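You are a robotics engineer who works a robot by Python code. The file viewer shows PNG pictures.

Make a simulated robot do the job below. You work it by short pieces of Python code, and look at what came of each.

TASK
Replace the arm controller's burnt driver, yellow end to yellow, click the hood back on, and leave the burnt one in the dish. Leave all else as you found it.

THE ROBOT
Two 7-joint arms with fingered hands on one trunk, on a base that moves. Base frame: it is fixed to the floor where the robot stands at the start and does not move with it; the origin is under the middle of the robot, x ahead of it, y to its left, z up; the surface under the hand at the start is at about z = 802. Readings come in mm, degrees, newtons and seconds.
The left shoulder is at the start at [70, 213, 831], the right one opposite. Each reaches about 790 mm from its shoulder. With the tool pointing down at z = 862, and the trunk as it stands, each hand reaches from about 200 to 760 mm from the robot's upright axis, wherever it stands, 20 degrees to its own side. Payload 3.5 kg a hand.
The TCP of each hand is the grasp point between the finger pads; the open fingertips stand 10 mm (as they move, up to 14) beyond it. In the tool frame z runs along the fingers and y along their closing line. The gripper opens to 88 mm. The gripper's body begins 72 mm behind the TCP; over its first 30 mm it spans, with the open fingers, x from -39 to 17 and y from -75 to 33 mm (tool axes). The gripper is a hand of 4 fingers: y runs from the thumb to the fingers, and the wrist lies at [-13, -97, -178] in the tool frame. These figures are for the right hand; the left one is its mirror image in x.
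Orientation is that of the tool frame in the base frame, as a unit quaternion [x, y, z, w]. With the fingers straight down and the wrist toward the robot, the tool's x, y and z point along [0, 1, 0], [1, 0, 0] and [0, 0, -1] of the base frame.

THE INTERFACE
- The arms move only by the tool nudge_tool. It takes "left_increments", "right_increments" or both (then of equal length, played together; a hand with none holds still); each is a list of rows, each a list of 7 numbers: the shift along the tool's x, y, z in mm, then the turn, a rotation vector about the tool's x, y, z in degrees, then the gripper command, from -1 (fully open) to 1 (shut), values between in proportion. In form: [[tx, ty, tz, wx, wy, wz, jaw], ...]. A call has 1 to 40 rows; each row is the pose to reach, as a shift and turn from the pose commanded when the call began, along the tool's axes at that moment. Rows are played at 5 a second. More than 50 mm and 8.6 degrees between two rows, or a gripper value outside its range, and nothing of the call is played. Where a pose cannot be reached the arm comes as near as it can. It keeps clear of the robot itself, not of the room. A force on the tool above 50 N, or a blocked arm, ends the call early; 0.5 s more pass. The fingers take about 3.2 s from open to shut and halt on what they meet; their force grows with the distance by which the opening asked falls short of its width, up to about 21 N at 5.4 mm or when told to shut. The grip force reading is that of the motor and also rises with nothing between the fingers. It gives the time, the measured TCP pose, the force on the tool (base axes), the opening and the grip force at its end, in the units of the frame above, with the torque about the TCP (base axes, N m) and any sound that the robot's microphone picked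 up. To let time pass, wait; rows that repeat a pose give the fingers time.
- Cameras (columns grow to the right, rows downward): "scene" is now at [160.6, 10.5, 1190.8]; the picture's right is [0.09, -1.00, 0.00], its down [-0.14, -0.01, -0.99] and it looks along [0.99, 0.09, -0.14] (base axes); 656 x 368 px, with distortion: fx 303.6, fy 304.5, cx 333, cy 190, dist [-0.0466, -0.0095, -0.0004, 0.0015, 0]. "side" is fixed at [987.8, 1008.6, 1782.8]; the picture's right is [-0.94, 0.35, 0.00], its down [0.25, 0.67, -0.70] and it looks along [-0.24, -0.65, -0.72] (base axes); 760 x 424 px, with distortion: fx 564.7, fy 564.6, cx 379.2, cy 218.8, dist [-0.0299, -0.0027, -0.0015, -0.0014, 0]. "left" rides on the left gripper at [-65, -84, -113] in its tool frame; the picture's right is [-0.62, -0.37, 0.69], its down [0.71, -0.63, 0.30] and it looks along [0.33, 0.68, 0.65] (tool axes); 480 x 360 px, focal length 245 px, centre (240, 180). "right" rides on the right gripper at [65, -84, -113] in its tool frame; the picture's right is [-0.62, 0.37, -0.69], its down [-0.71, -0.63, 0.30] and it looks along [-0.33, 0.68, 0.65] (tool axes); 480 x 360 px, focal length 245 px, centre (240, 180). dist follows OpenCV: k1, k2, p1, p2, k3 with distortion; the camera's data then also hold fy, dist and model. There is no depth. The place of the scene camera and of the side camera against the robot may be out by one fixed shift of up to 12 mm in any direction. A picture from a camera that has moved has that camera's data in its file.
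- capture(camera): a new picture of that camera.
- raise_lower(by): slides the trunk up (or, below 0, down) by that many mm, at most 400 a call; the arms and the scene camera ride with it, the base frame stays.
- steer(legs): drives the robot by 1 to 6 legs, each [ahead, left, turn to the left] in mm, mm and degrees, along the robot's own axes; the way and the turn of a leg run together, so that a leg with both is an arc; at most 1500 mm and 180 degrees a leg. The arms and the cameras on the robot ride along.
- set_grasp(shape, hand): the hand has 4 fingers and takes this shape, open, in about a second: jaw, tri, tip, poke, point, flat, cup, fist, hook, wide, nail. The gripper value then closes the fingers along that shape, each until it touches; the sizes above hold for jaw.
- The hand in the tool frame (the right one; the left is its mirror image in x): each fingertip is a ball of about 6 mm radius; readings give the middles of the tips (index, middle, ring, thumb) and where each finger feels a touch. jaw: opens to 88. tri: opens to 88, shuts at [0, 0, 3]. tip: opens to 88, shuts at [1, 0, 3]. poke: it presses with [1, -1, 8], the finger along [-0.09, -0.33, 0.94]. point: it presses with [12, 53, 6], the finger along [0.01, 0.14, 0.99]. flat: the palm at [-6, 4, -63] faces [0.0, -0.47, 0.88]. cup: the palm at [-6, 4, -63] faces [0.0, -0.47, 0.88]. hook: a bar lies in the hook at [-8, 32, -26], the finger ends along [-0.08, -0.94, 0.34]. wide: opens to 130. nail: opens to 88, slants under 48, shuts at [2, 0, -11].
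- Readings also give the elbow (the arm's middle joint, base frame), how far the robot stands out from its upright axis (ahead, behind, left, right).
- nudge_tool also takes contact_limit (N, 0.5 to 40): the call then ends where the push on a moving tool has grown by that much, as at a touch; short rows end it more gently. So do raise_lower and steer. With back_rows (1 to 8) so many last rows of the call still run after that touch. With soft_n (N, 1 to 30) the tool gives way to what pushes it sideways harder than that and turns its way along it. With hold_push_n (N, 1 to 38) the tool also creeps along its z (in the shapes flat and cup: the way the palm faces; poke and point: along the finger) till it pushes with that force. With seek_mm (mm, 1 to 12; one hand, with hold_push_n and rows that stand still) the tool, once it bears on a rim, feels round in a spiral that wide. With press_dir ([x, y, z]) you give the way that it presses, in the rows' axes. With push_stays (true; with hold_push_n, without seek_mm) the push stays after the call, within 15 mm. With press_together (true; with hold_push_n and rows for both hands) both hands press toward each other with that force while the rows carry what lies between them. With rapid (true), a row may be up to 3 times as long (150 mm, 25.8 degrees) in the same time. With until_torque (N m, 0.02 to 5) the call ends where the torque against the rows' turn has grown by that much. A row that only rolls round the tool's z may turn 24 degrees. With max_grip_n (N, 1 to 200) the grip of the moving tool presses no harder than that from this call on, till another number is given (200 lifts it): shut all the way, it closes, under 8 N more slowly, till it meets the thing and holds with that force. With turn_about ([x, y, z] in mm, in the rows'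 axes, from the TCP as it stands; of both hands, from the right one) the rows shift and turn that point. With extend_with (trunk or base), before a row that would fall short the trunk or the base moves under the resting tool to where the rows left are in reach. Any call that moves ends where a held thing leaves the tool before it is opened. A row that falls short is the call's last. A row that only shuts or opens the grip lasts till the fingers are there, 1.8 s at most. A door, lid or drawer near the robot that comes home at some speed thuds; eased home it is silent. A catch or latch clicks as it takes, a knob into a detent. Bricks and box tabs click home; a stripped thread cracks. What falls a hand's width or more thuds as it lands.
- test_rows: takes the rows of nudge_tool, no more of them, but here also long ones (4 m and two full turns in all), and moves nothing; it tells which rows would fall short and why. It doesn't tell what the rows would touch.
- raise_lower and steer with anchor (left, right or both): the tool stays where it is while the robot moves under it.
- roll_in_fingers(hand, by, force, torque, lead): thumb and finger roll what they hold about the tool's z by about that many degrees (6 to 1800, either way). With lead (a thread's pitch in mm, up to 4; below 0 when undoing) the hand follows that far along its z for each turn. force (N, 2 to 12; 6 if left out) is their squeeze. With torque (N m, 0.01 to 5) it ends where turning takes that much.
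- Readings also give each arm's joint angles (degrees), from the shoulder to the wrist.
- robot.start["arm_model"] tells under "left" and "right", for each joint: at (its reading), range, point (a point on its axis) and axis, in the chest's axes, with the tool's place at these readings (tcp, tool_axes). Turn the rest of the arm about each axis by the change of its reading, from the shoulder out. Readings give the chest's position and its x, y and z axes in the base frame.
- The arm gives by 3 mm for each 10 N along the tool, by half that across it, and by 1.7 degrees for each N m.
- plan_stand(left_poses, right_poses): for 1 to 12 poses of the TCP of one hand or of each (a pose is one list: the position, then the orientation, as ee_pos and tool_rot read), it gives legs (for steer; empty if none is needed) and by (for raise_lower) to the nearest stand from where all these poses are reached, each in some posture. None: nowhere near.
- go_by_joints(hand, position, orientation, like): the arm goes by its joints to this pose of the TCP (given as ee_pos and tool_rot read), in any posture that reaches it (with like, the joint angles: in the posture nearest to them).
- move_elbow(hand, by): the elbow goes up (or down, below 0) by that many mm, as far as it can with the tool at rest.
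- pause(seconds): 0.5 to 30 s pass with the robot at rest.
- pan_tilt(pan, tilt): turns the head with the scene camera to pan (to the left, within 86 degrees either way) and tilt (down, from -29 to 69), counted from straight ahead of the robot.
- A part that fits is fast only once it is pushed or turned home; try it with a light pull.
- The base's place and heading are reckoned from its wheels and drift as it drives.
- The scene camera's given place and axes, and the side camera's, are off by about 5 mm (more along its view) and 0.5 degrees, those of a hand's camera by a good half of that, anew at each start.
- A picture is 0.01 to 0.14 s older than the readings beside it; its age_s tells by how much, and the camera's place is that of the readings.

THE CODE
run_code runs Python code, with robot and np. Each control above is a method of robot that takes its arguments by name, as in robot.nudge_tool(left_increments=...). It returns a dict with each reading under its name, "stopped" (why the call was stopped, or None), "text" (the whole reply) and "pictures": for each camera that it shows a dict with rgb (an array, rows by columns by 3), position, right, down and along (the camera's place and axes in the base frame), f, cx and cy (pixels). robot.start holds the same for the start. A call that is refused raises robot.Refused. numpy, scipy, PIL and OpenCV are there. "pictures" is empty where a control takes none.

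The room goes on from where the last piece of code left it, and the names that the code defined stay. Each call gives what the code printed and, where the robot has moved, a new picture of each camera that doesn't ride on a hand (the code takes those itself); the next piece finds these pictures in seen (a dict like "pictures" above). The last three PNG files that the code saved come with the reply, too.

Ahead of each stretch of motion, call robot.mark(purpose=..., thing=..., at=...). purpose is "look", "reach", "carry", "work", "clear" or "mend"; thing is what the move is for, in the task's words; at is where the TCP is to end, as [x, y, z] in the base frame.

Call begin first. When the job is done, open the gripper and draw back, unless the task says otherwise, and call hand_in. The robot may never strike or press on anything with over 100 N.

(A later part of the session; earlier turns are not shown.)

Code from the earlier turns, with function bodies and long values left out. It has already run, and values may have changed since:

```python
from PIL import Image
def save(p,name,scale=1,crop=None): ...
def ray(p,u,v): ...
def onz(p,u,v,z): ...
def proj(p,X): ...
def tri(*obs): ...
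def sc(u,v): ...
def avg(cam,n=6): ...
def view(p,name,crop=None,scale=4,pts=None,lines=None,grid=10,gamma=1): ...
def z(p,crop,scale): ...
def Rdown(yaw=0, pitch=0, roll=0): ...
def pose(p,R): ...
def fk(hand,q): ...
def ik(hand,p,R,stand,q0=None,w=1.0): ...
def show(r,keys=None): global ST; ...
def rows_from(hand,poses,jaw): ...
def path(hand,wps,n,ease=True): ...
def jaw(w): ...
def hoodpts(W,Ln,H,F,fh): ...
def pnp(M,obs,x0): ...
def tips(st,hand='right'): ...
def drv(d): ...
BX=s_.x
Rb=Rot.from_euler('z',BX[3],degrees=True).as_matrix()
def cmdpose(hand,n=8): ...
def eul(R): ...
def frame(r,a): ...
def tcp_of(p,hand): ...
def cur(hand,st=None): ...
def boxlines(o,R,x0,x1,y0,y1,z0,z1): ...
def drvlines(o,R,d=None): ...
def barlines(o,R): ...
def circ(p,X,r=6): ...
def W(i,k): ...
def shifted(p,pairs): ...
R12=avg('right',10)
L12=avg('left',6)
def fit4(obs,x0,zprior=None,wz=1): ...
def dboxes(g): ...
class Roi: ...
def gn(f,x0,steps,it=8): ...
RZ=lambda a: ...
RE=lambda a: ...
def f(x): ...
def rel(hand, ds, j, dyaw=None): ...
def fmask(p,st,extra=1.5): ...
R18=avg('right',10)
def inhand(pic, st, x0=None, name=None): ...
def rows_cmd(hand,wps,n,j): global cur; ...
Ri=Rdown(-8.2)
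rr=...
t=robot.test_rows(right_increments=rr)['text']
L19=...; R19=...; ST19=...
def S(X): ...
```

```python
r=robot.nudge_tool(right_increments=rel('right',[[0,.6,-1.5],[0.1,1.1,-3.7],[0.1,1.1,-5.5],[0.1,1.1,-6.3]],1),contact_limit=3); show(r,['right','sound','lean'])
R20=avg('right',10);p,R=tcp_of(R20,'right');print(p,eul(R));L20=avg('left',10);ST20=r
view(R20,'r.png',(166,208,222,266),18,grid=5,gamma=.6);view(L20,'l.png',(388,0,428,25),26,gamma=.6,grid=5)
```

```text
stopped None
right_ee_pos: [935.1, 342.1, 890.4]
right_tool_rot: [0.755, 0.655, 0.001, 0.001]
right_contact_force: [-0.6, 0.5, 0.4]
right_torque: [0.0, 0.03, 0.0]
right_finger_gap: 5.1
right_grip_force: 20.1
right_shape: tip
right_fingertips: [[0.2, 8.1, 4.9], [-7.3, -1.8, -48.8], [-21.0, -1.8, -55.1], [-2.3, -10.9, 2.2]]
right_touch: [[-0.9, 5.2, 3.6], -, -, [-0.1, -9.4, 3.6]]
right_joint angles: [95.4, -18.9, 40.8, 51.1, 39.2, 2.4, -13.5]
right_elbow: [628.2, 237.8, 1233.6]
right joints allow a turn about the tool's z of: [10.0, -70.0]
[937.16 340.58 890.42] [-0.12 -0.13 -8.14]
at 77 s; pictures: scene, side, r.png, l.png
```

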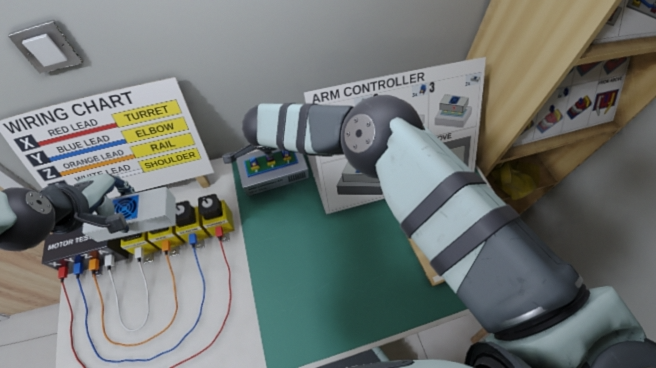

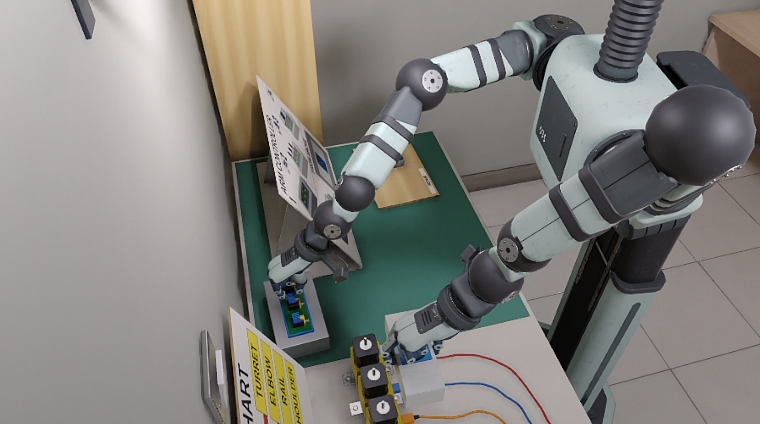

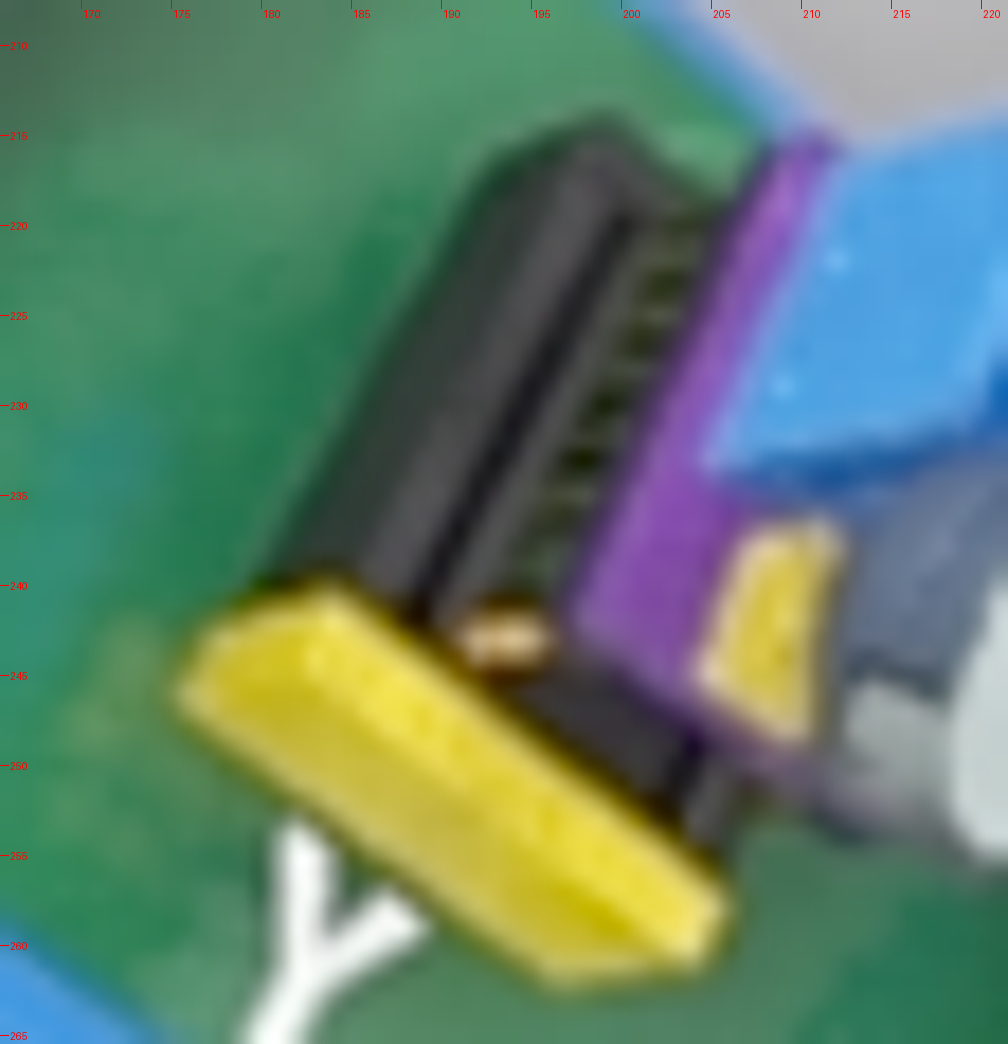

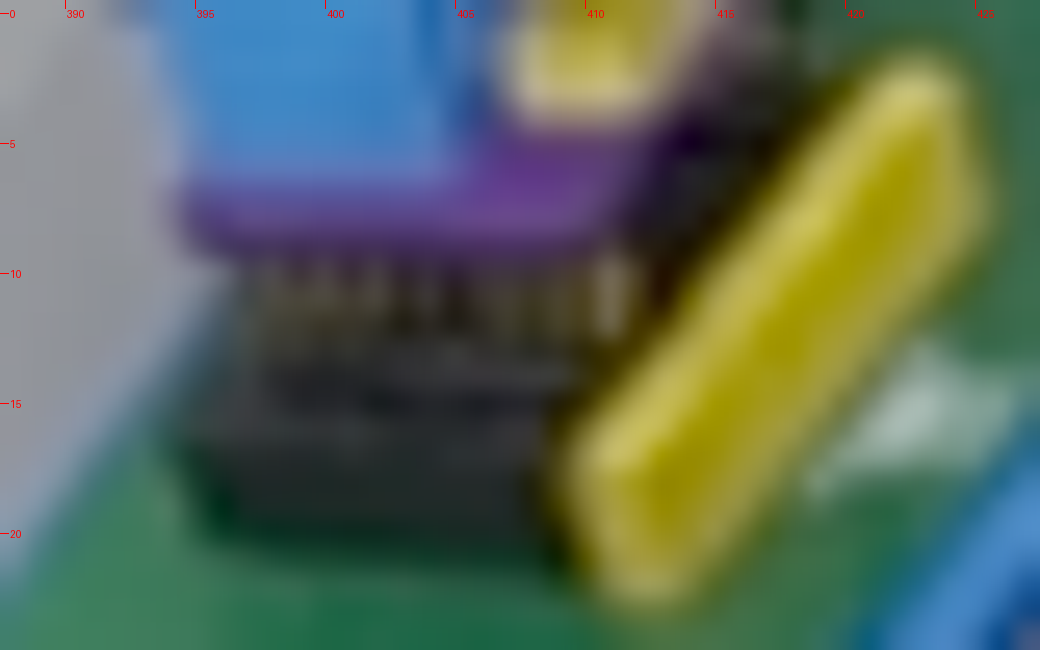

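```python
a=z(R20,(166,208),18);b=z(L20,(388,0),26)
R20s=shifted(R20,[(W(0,k),a(*v)) for k,v in dict(y_nlb=(163,695),y_nrb=(558,998),y_fr=(738,905),y_nr=(700,980),y_fl=(335,578)).items()])
L20s=shifted(L20,[(W(0,k),b(*v)) for k,v in dict(y_nlb=(672,615),y_nrb=(1003,210)).items()])
a=z(R20s,(166,208),18);b=z(L20s,(388,0),26)
print(S(tri(a(452,645),b(614,345))[0]))
for zz in (-2.0,-2.8):
  print(zz,'pin_n',S(onz(*a(452,645),BX[2]+zz)),S(onz(*b(614,345),BX[2]+zz)),'pin_f',S(onz(*a(648,228),BX[2]+zz)),'pcb_fl',S(onz(*a(820,122),BX[2]+zz+10.3)),'pcb_nl',S(onz(*a(565,628),BX[2]+zz+10.3)))
print('slot',S(onz(*a(628,213),BX[2]-4.7)),S(onz(*a(415,618),BX[2]-4.7)))
for pic,st in((R19,ST19),(R20,ST20)):
    for y0 in (3,9): print(inhand(pic,st,[-4.2,-.3,-13,0,0,y0],name='f0.png'))
view(R19,'/tmp/a.png',(185,200,250,265),9,grid=10);view(R20,'/tmp/b.png',(185,200,250,265),9,grid=10);view(R18,'/tmp/c.png',(185,200,250,265),9,grid=10)
A_=np.hstack([np.array(Image.open('/tmp/%s.png'%k)) for k in 'cab']);Image.fromarray(A_).save('cmp.png')
view(R20,'r.png',(183,212,213,250),26,grid=5,gamma=.4)
Image.open('f0.png').save('f1.png')
```

```text
[[0.97, -0.12], [1.06, 0.64], [1.51, 0.9], [1.34, 0.77], [1.01, -0.57]]
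[[0.64, -0.49], [1.37, -0.96]]
[-10.35   7.47   0.25]
-2.0 pin_n [-9.32  6.34 -2.  ] [-8.44  5.85 -2.  ] pin_f [ 8.62  7.13 -2.  ] pcb_fl [10.4   7.85  8.3 ] pcb_nl [-11.29   7.87   8.3 ]
-2.8 pin_n [-8.94  5.96 -2.8 ] [-7.77  5.25 -2.8 ] pin_f [ 9.1   6.75 -2.8 ] pcb_fl [10.93  7.44  7.5 ] pcb_nl [-10.9    7.46   7.5 ]
slot [10.19  6.9  -4.7 ] [-8.09  6.84 -4.7 ]
(array([ -4.2,  -0.3, -13. ,   0. ,   0. ,   3. ]), np.float64(29.88452514782398))
(array([ -4.31,  -0.41, -12.85,  -1.44,  -0.76,   4.31]), np.float64(29.87257492107147))
(array([ -4.93,   0.31, -13.37,   6.9 ,   3.2 ,   5.12]), np.float64(30.137240332644012))
(array([ -5.53,  -0.02, -11.88,   1.62,   1.56,   9.28]), np.float64(29.966081710792793))
at 77 s; pictures: cmp.png, r.png, f1.png
```

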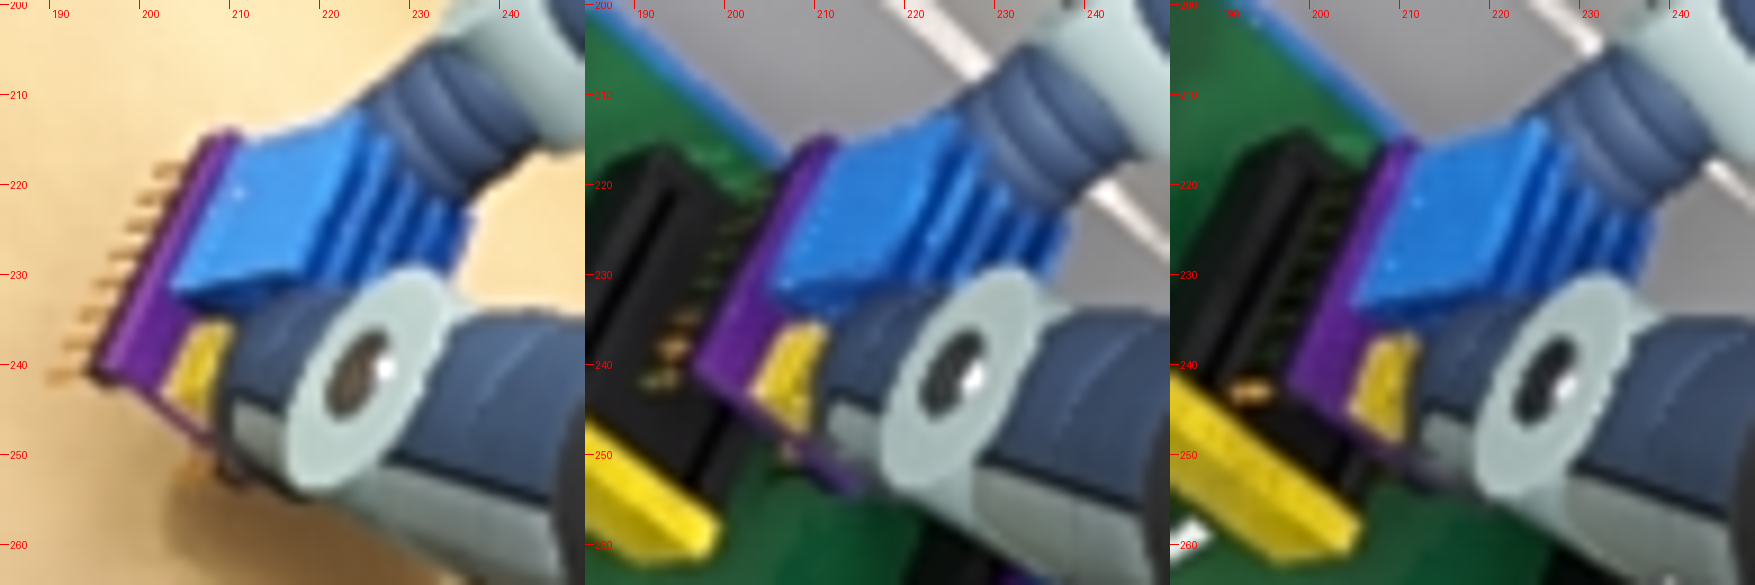

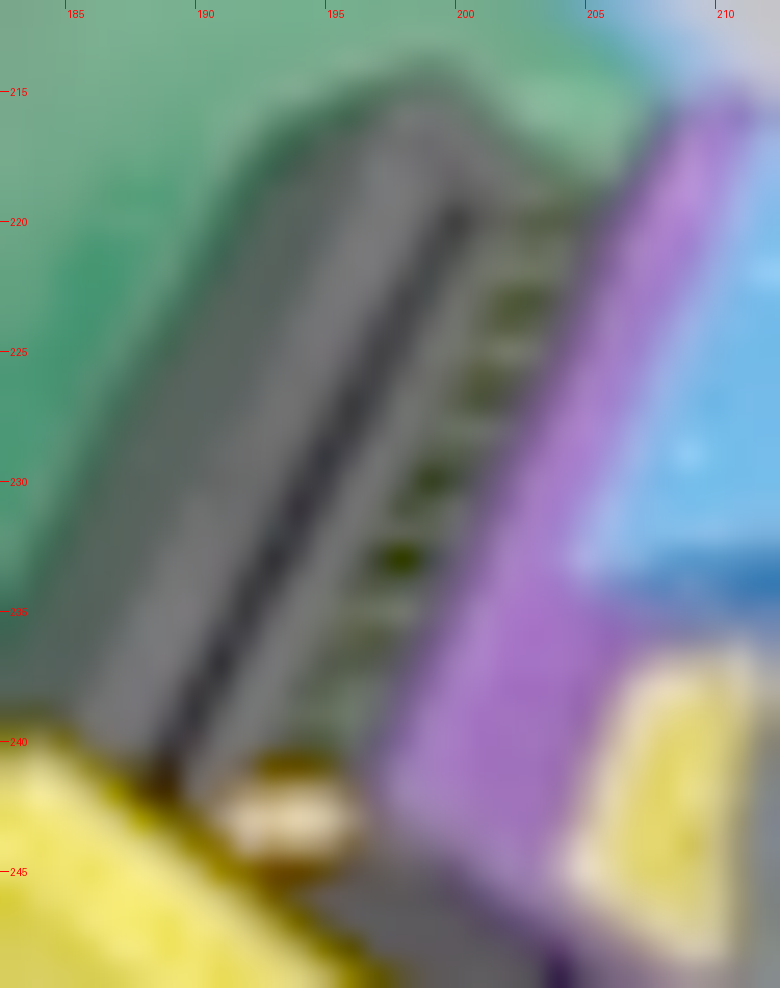

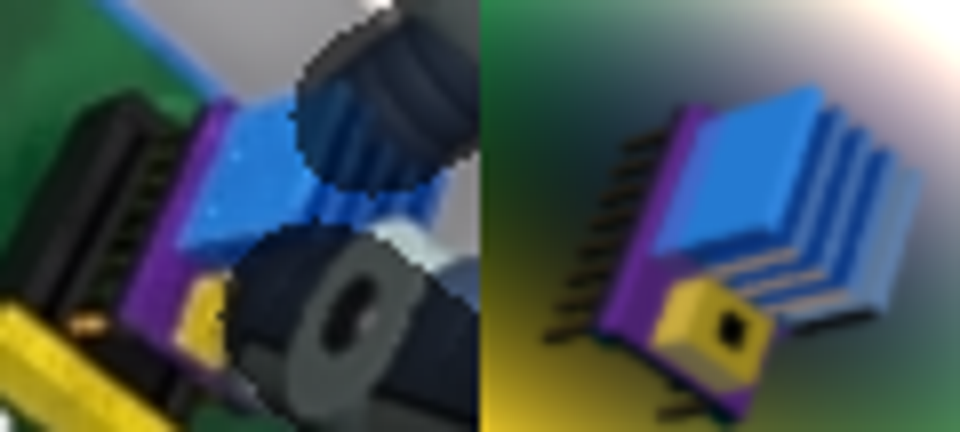

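```python
robot.mark(purpose='work',thing='new driver',at=[936,341,881])
ds=[[.3,0,-.3],[.55,0,-.7]]+[[.55,0,-d] for d in np.arange(1.4,10.6,0.9)]
r=robot.nudge_tool(right_increments=rel('right',ds,1,[-1.6]+[-2.7]*(len(ds)-1)),contact_limit=4); show(r,['right','sound','lean','click'])
R21=avg('right',10);p,R=tcp_of(R21,'right');print(p,eul(R));L21=avg('left',10);ST21=r
view(R21,'r.png',(170,200,246,266),14,grid=5,gamma=.6);view(L21,'l.png',(365,0,430,60),16,gamma=.6,grid=5)
```

```text
stopped stopped in row 7 (right hand): the force on the tool changed by as much as was asked; the commanded pose now lies on the row's line, as far along as the tool got
right_ee_pos: [935.8, 340.7, 887.4]
right_tool_rot: [0.77, 0.638, -0.002, 0.0]
right_contact_force: [0.7, 0.8, 0.7]
right_torque: [-0.01, -0.01, 0.03]
right_finger_gap: 4.0
right_grip_force: 19.4
right_shape: tip
right_fingertips: [[0.2, 8.1, 4.9], [-7.3, -1.8, -48.8], [-21.0, -1.8, -55.1], [0.9, -10.9, 2.1]]
right_touch: [[0.9, 5.9, 3.5], -, -, [1.3, -7.9, 2.7]]
right_joint angles: [92.9, -19.1, 44.6, 47.3, 43.3, 4.0, -15.7]
right_elbow: [627.4, 239.2, 1226.3]
right joints allow a turn about the tool's z of: [10.0, -70.0]
stopped in row 7 (right hand): the force on the tool changed by as much as was asked; the commanded pose now lies on the row's line, as far along as the tool got
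[937.32 340.27 888.8 ] [ -0.24  -0.02 -10.7 ]
at 79 s; pictures: scene, side, r.png, l.png
```

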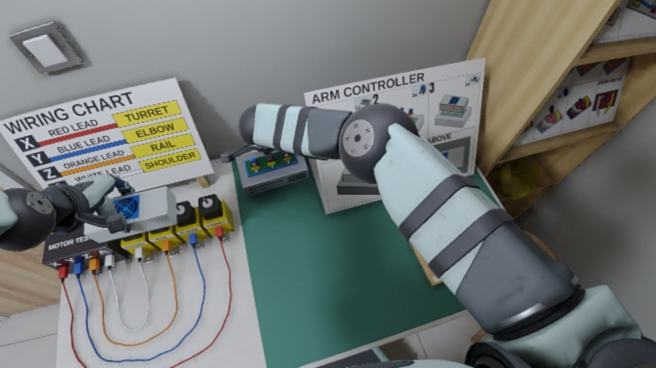

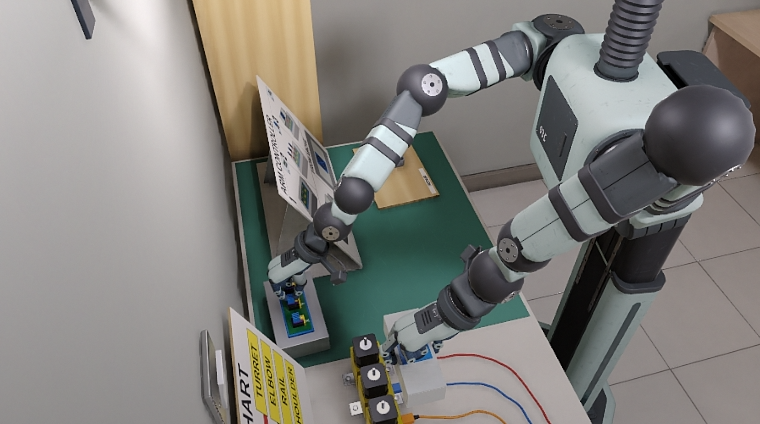

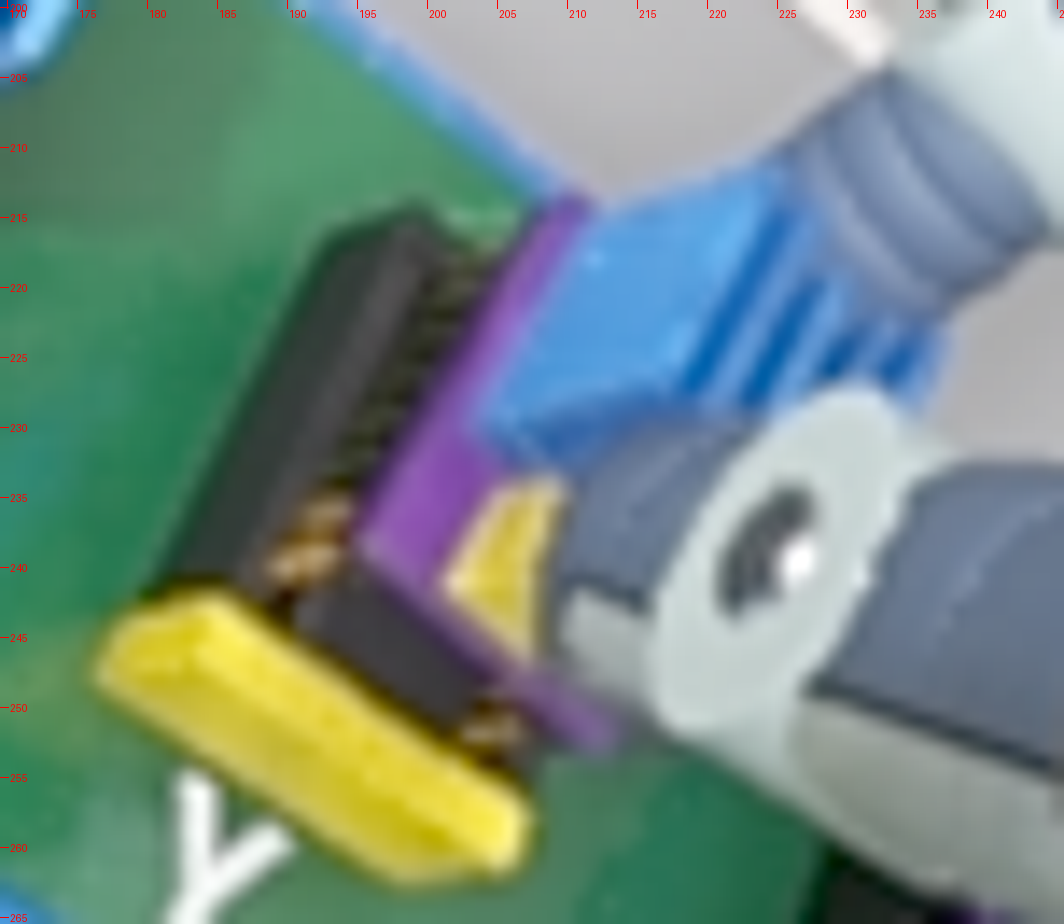

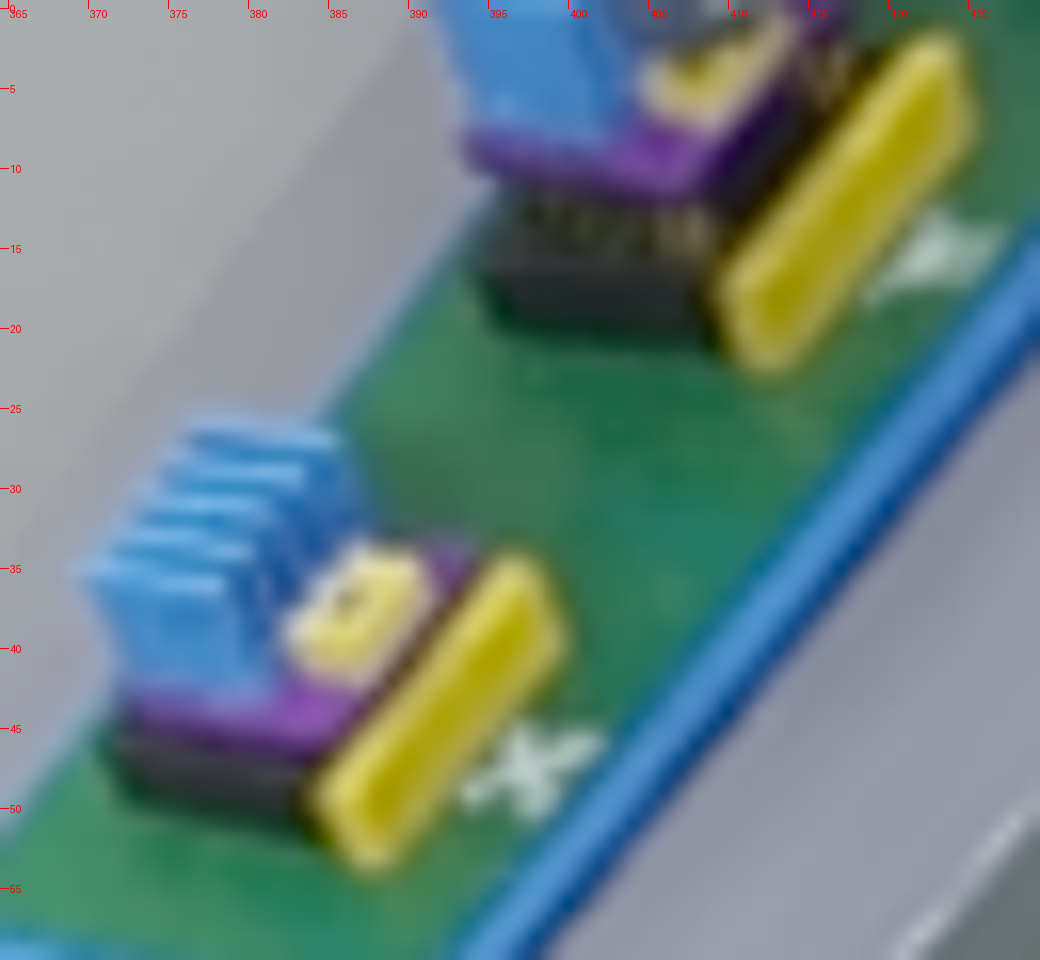

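```python
a=z(R21,(170,200),14)
R21s=shifted(R21,[(W(0,k),a(*v)) for k,v in dict(y_nlb=(85,675),y_nrb=(402,890),y_fr=(535,810),y_nr=(510,875),y_fl=(218,586)).items()])
def pinpts(o,R,zz=0):
    return [o+R@np.array([(k-3.5)*2.54,s*6.35,zz]) for s in(1,-1) for k in range(8)]
a=z(R21s,(170,200),14)
for n,u in dict(pin_n=(268,578),pin2_n=(462,737),pin_f=(437,268)).items(): print(n,S(onz(*a(*u),BX[2]-4.7)))
for n,u in dict(pcb_fl=(578,188),pcb_nl=(356,535),pcb_nr=(605,750)).items(): print(n,S(onz(*a(*u),BX[2]+5.6)))
view(R21s,'r.png',(180,210,216,258),22,grid=5,gamma=.45,pts=pinpts(W(0,[0.2,0.42,-4.7]),Rb))
view(L21,'l.png',(388,0,428,25),26,gamma=.5,grid=5)
cp=cmdpose('right');print(cp[0],eul(cp[1]))
```

```text
[[0.67, 0.67], [0.85, 1.07], [0.85, 0.88], [0.85, 1.1], [0.7, 0.49]]
pin_n [-7.31  8.02 -4.7 ]
pin2_n [-8.24 -4.73 -4.7 ]
pin_f [10.76  7.01 -4.7 ]
pcb_fl [12.78  7.18  5.6 ]
pcb_nl [-8.1  10.12  5.6 ]
pcb_nr [-9.51 -5.87  5.6 ]
[935.43 342.19 888.64] [  0.02   0.01 -10.86]
at 79 s; pictures: scene, side, r.png, l.png
```

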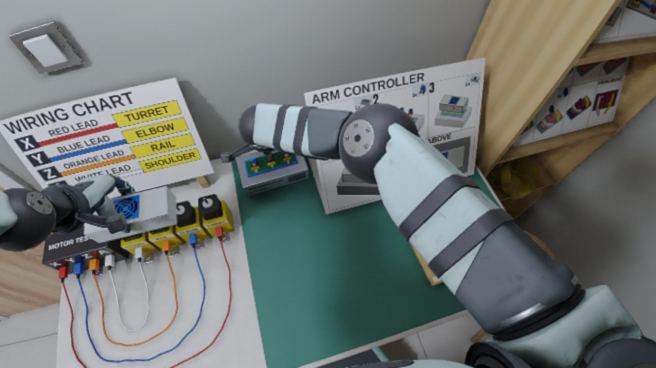

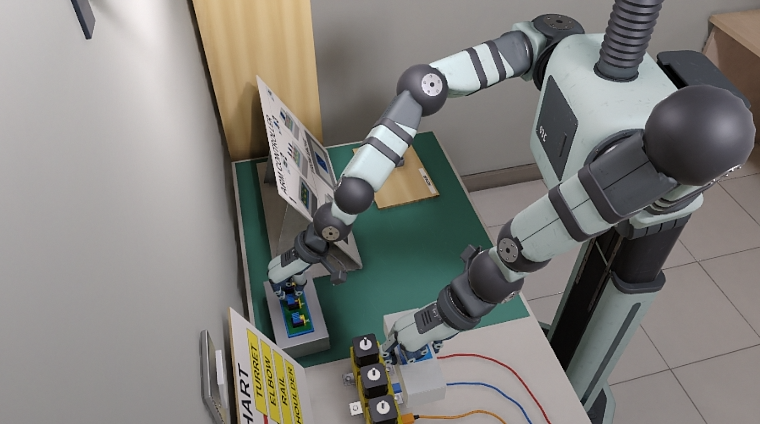

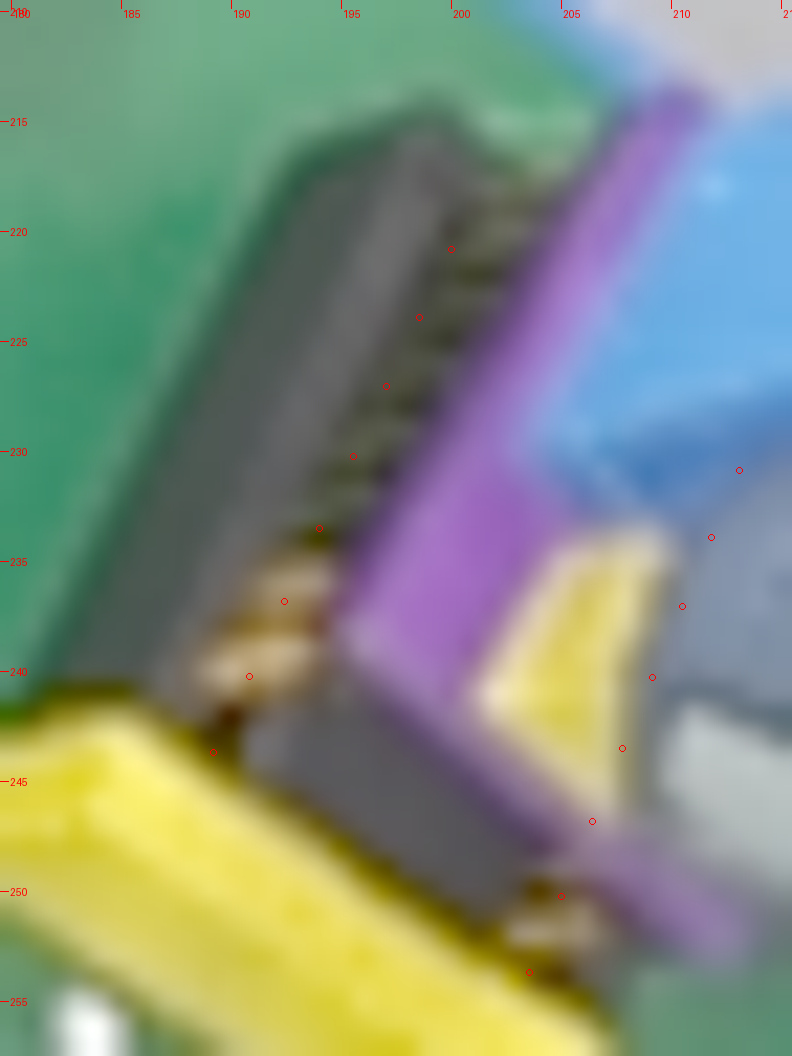

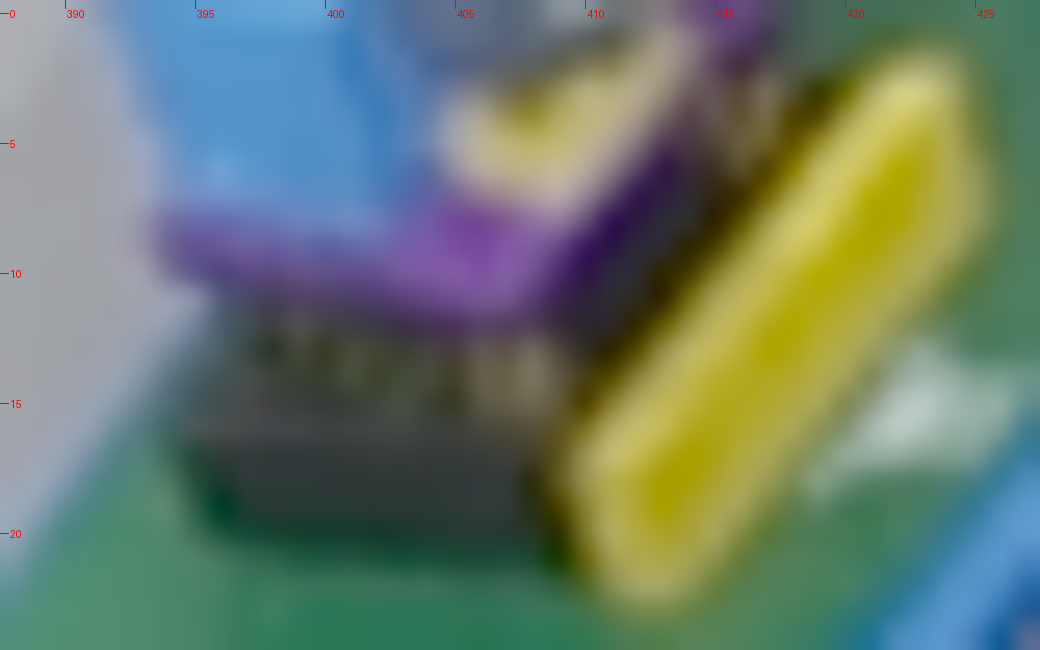

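```python
ds=[[-.2,0,.7],[-.9,-.3,.8],[-1.2,-.45,.5],[-1.2,-.45,0]]
r=robot.nudge_tool(right_increments=rel('right',ds,1,[.5,2.8,4,4]),contact_limit=4); show(r,['right','sound','lean','click'])
def look(n=10):
    global Rn,Ln
    Rn=avg('right',n);p,R=tcp_of(Rn,'right');print(p,eul(R));Ln=avg('left',n)
    view(Rn,'r.png',(170,200,246,266),14,grid=5,gamma=.5);view(Ln,'l.png',(388,0,428,25),26,gamma=.5,grid=5)
look();R22=Rn
```

```text
stopped None
right_ee_pos: [935.1, 341.0, 889.4]
right_tool_rot: [0.75, 0.662, -0.002, 0.001]
right_contact_force: [-0.2, 1.2, 1.3]
right_torque: [0.01, -0.01, 0.01]
right_finger_gap: 4.0
right_grip_force: 19.7
right_shape: tip
right_fingertips: [[0.2, 8.1, 4.9], [-7.3, -1.8, -48.8], [-21.0, -1.8, -55.1], [0.9, -10.9, 2.1]]
right_touch: [[1.1, 5.8, 3.8], -, -, [1.3, -7.7, 2.3]]
right_joint angles: [94.2, -17.3, 44.4, 50.9, 40.4, 4.4, -17.7]
right_elbow: [629.8, 229.7, 1231.2]
right joints allow a turn about the tool's z of: [10.0, -70.0]
[935.3  341.27 888.54] [-0.23  0.08 -7.1 ]
at 80 s; pictures: scene, side, r.png, l.png
```

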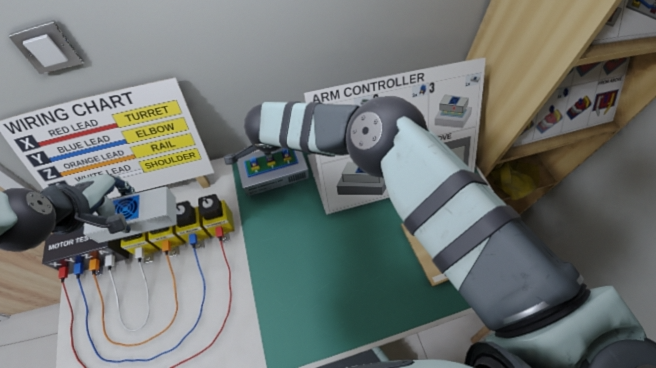

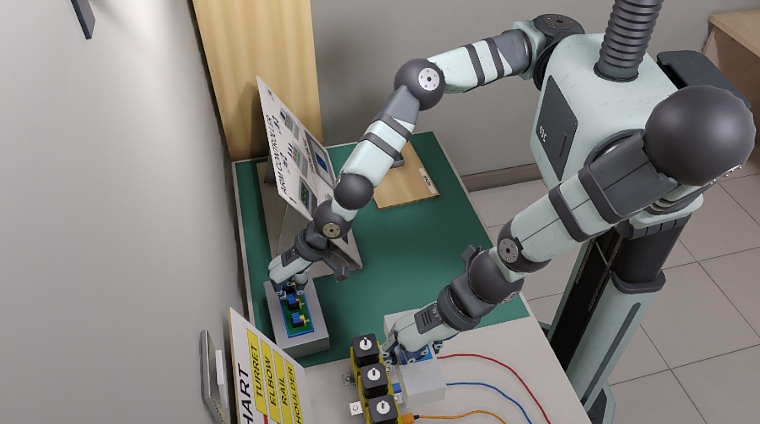

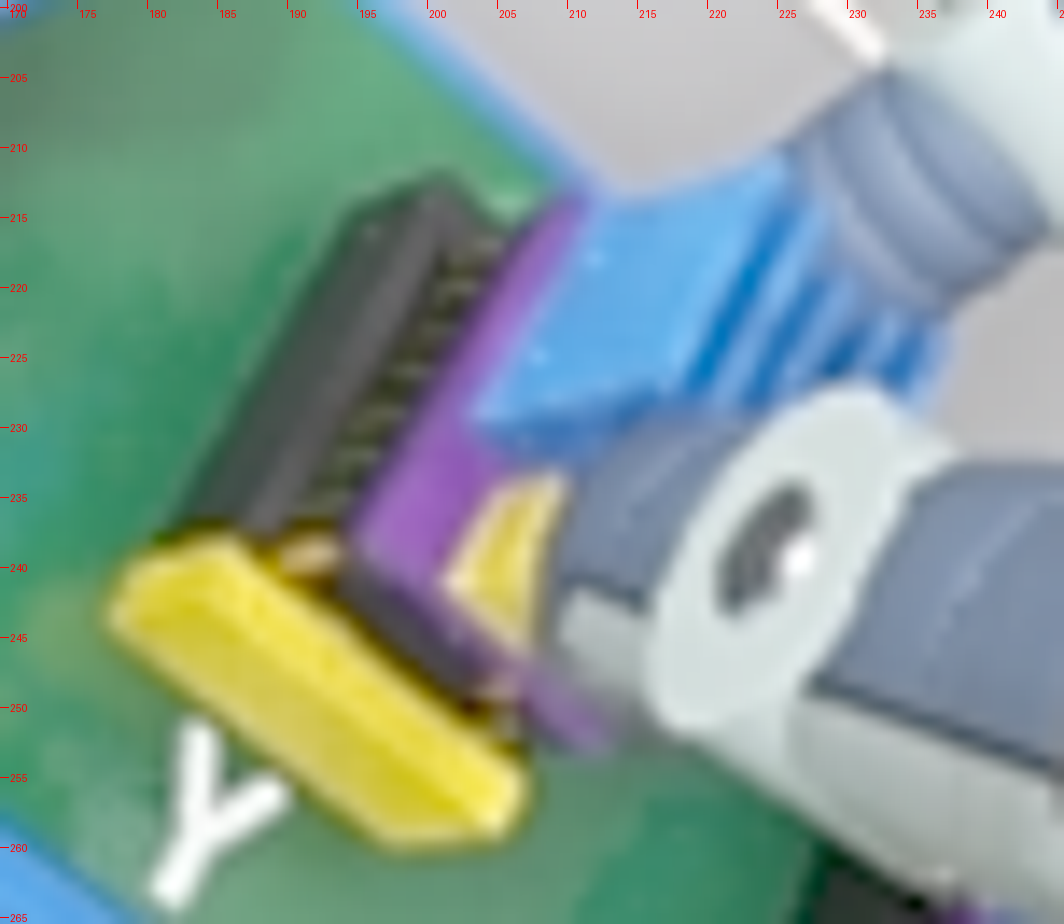

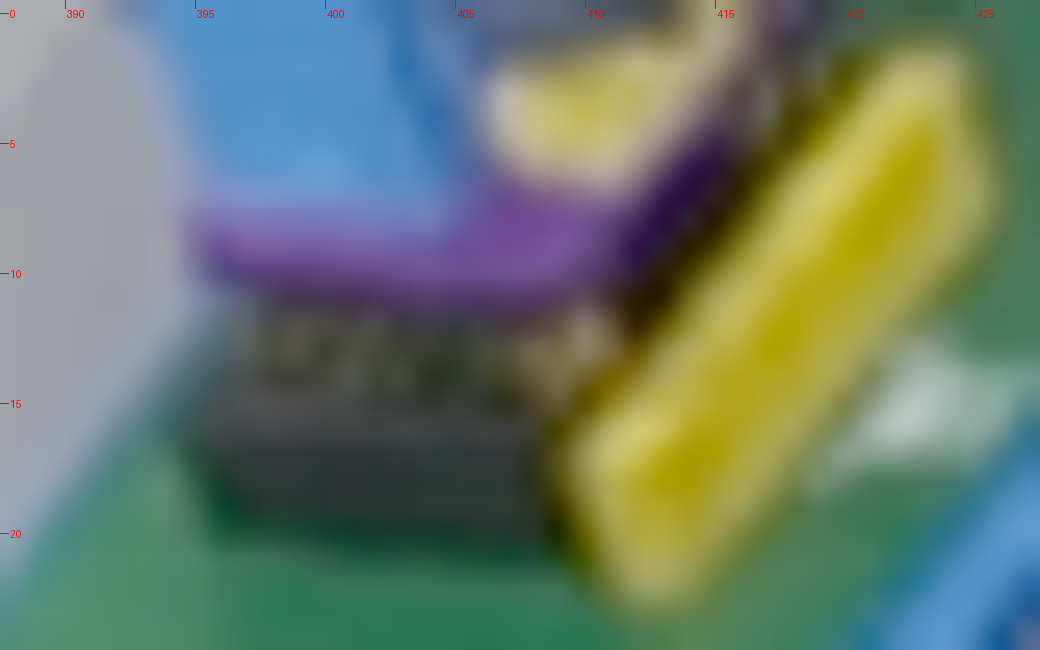

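```python
a=z(R22,(170,200),14)
R22s=shifted(R22,[(W(0,k),a(*v)) for k,v in dict(y_nlb=(97,620),y_nrb=(395,855),y_fr=(533,782),y_nr=(503,842),y_fl=(231,530)).items()])
a=z(R22s,(170,200),14)
for n,u in dict(pin_n=(268,575),pin2_n=(462,735),pin_f=(437,268)).items(): print(n,S(onz(*a(*u),BX[2]-4.7)))
view(R22s,'r.png',(180,210,216,258),22,grid=5,gamma=.45,pts=pinpts(W(0,[0.2,0.42,-4.7]),Rb))
```

```text
[[-0.56, 0.6], [-0.67, 0.73], [-0.5, 0.88], [-0.67, 0.95], [-0.63, 0.17]]
pin_n [-9.47  7.39 -4.7 ]
pin2_n [-9.62 -5.47 -4.7 ]
pin_f [ 8.59  7.4  -4.7 ]
at 80 s; pictures: r.png
```

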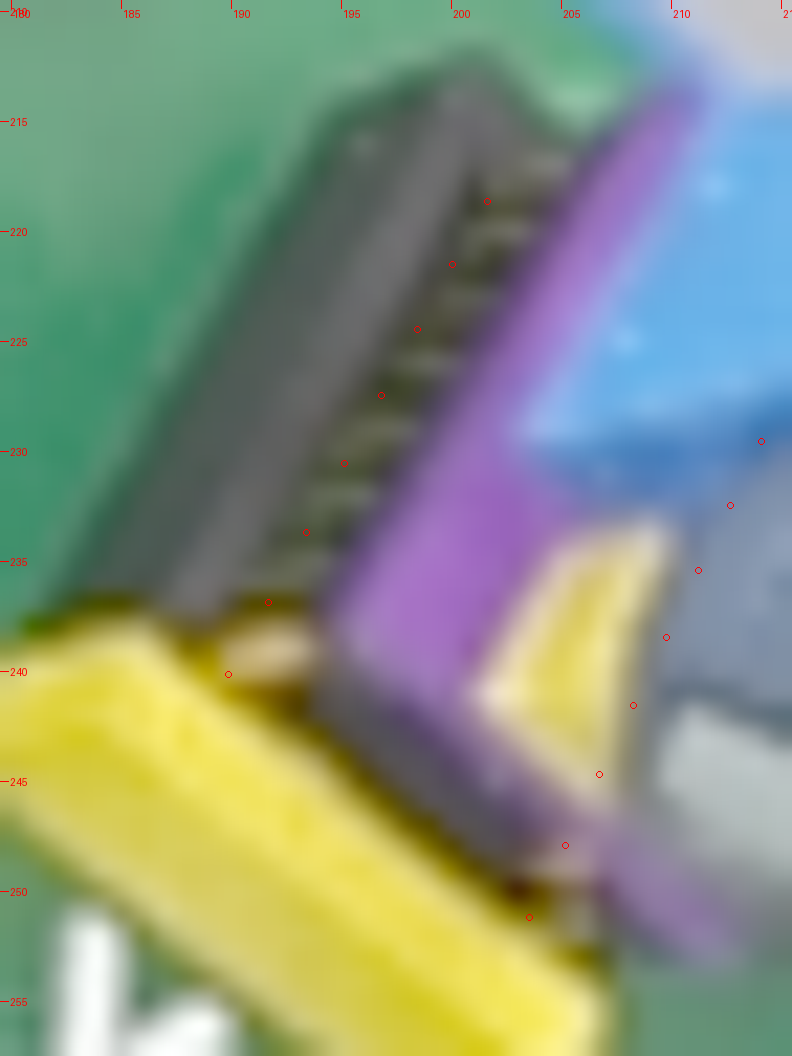

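```python
ds=[[.2,-.15,-d] for d in np.arange(0.7,10.0,0.8)]
r=robot.nudge_tool(right_increments=rel('right',ds,1),contact_limit=8); show(r,['right','sound','lean','click'])
look();R23=Rn
```

```text
stopped stopped in row 12 (right hand): the force on the tool changed by as much as was asked; the commanded pose now lies on the row's line, as far along as the tool got
right_ee_pos: [935.1, 341.1, 883.1]
right_tool_rot: [0.75, 0.662, -0.002, 0.0]
right_contact_force: [0.0, 1.0, 0.4]
right_torque: [-0.01, 0.01, -0.01]
right_finger_gap: 4.0
right_grip_force: 20.0
right_shape: tip
right_fingertips: [[1.0, 9.4, 4.0], [-7.3, -1.8, -48.8], [-21.0, -1.8, -55.1], [0.9, -10.9, 2.1]]
right_touch: [[1.1, 5.9, 3.7], -, -, [1.0, -8.2, 3.4]]
right_joint angles: [93.1, -17.5, 43.7, 49.8, 39.7, 4.3, -18.0]
right_elbow: [630.3, 230.9, 1224.8]
right joints allow a turn about the tool's z of: [10.0, -70.0]
stopped in row 12 (right hand): the force on the tool changed by as much as was asked; the commanded pose now lies on the row's line, as far along as the tool got
[935.76 340.06 882.36] [-0.11  0.18 -7.  ]
at 83 s; pictures: scene, side, r.png, l.png
```

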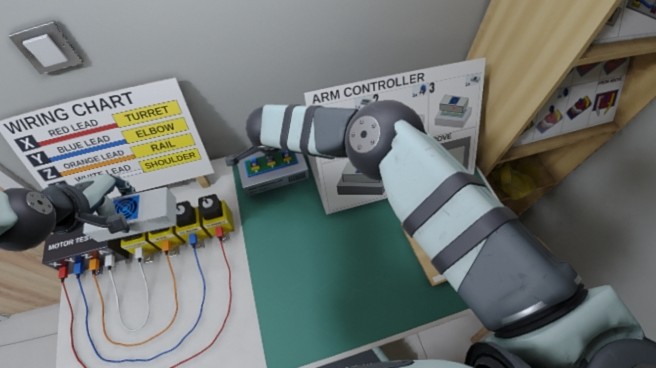

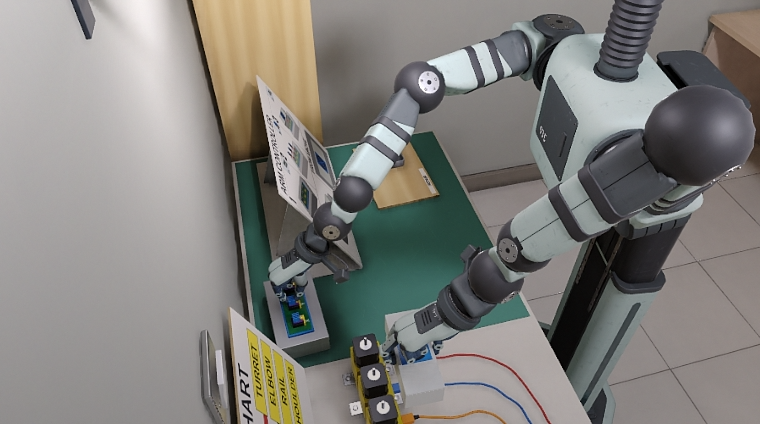

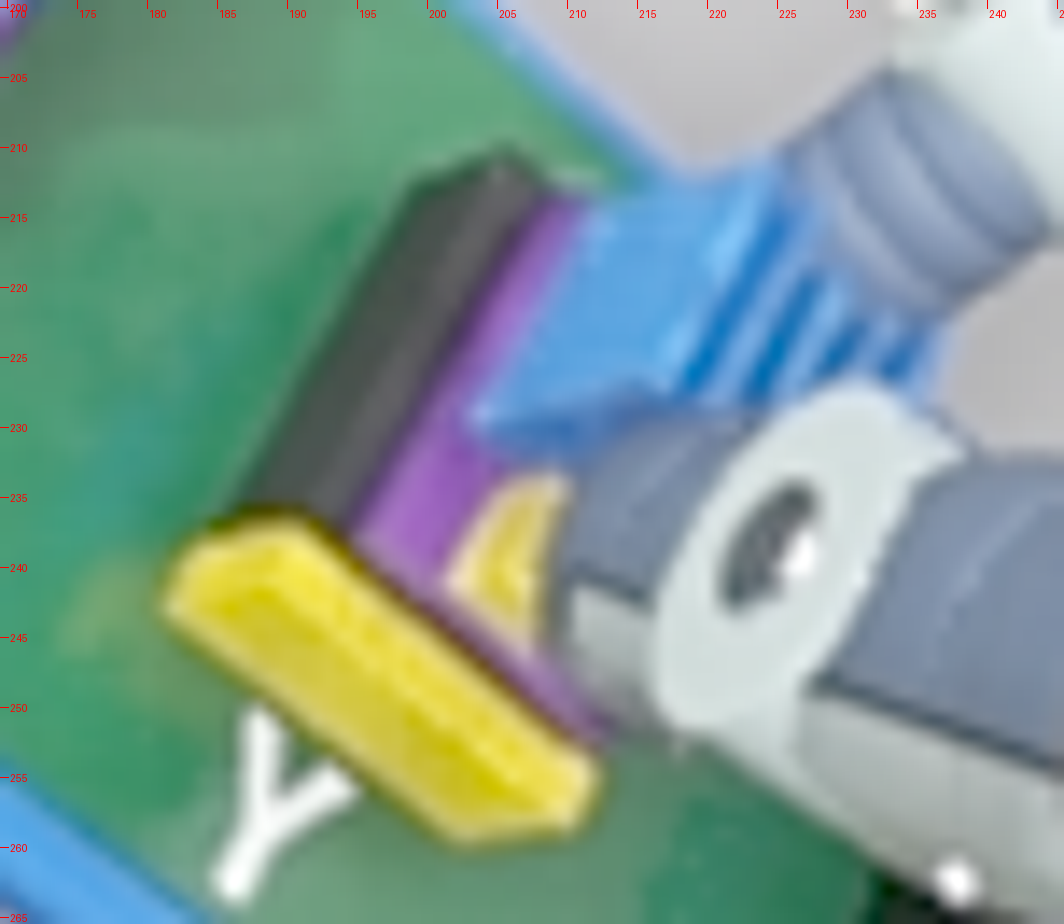

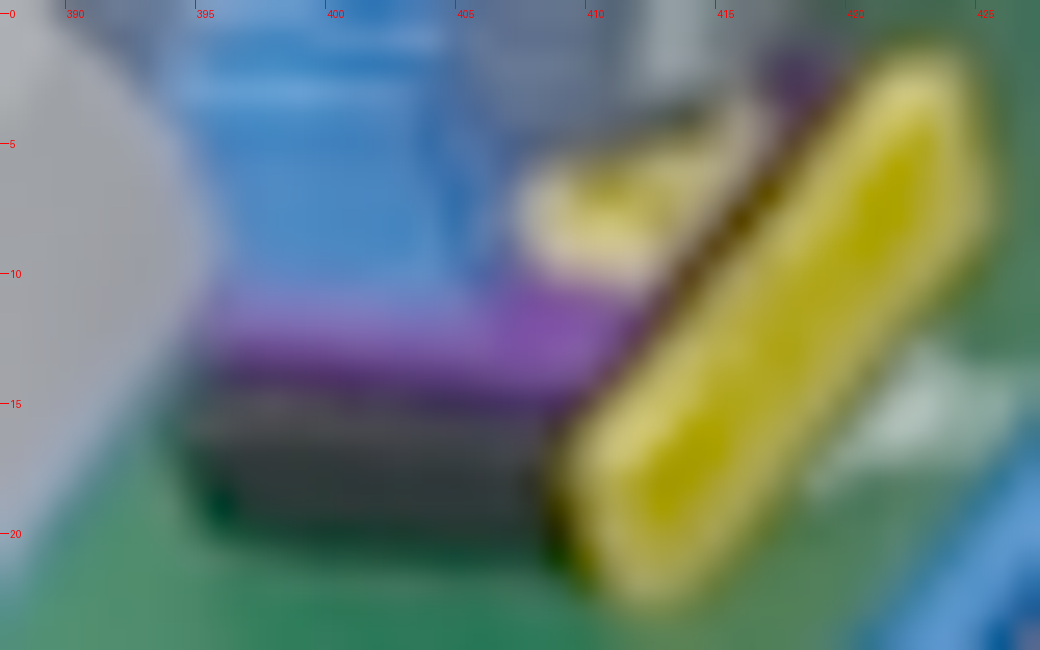

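```python
print([l for l in r['text'].split('\n') if not l.startswith(('right','left'))])
r=robot.nudge_tool(right_increments=[[0,0,d,0,0,0,1] for d in (1.2,2.4,3.4,4.2,4.6,4.6,4.6)]); show(r)
look();R24=Rn
```

```text
['time: 83.2', 'trunk travel left (down, up): [-794.0, 46.0]', 'robot x, y, heading: [320.6, 424.3, -14.7]', 'stands out: [652.0, 265.0, 439.0, 277.0]', 'chest position: [326.4, 423.5, 1231.0]', 'chest axes: [[0.9667, -0.2557, -0.0032], [0.2557, 0.9668, -0.0019], [0.0036, 0.001, 1.0]]', 'head pan, tilt: [-8.1, 60.0]', 'heard: snap', 'stops so far: 1', "stopped in row 12 (right hand): the force on the tool changed by as much as was asked; the commanded pose now lies on the row's line, as far along as the tool got"]
stopped None
time: 84.7
left_ee_pos: [795.3, 617.6, 1031.3]
left_tool_rot: [0.766, 0.643, -0.002, -0.001]
left_contact_force: [0.0, -0.1, -0.7]
left_mean force: [-0.04, 0.05, -0.55]
left_torque: [0.06, -0.01, -0.05]
left_finger_gap: 59.3
left_grip_force: 17.8
left_shape: tri
left_fingertips: [[-7.5, 35.2, 5.3], [6.7, 33.0, 3.3], [20.8, -2.7, -54.8], [-0.8, -30.8, 3.2]]
left_touch: [[-7.0, 30.8, 5.4], [7.5, 30.1, 2.4], -, [-0.9, -26.9, 2.4]]
left_joint angles: [163.2, 30.1, -11.6, 139.0, 10.4, 19.0, -24.1]
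left_elbow: [579.6, 734.7, 1463.7]
right_ee_pos: [935.2, 341.2, 883.0]
right_tool_rot: [0.75, 0.661, -0.002, 0.0]
right_contact_force: [-2.2, 0.9, 9.1]
right_mean force: [-2.6, 1.22, 8.05]
right_torque: [0.02, 0.13, 0.06]
right_finger_gap: 4.1
right_grip_force: 20.3
right_shape: tip
right_fingertips: [[1.0, 9.4, 4.0], [-7.3, -1.8, -48.8], [-21.0, -1.8, -55.1], [0.9, -10.9, 2.1]]
right_touch: [[0.3, 5.8, 3.6], -, -, [1.2, -9.0, 4.9]]
right_joint angles: [92.6, -17.9, 43.5, 48.5, 39.6, 3.7, -18.3]
right_elbow: [628.5, 234.9, 1224.3]
right joints allow a turn about the tool's z of: [10.0, -60.0]
trunk travel left (down, up): [-794.0, 46.0]
robot x, y, heading: [320.5, 424.3, -14.7]
stands out: [652.0, 265.0, 439.0, 278.0]
chest position: [323.2, 423.4, 1231.6]
chest axes: [[0.9667, -0.2558, -0.0015], [0.2558, 0.9667, -0.0015], [0.0018, 0.0011, 1.0]]
head pan, tilt: [-8.1, 60.0]
stops so far: 1
[935.92 340.24 882.25] [-0.08  0.17 -7.07]
at 85 s; pictures: scene, side, r.png, l.png
```

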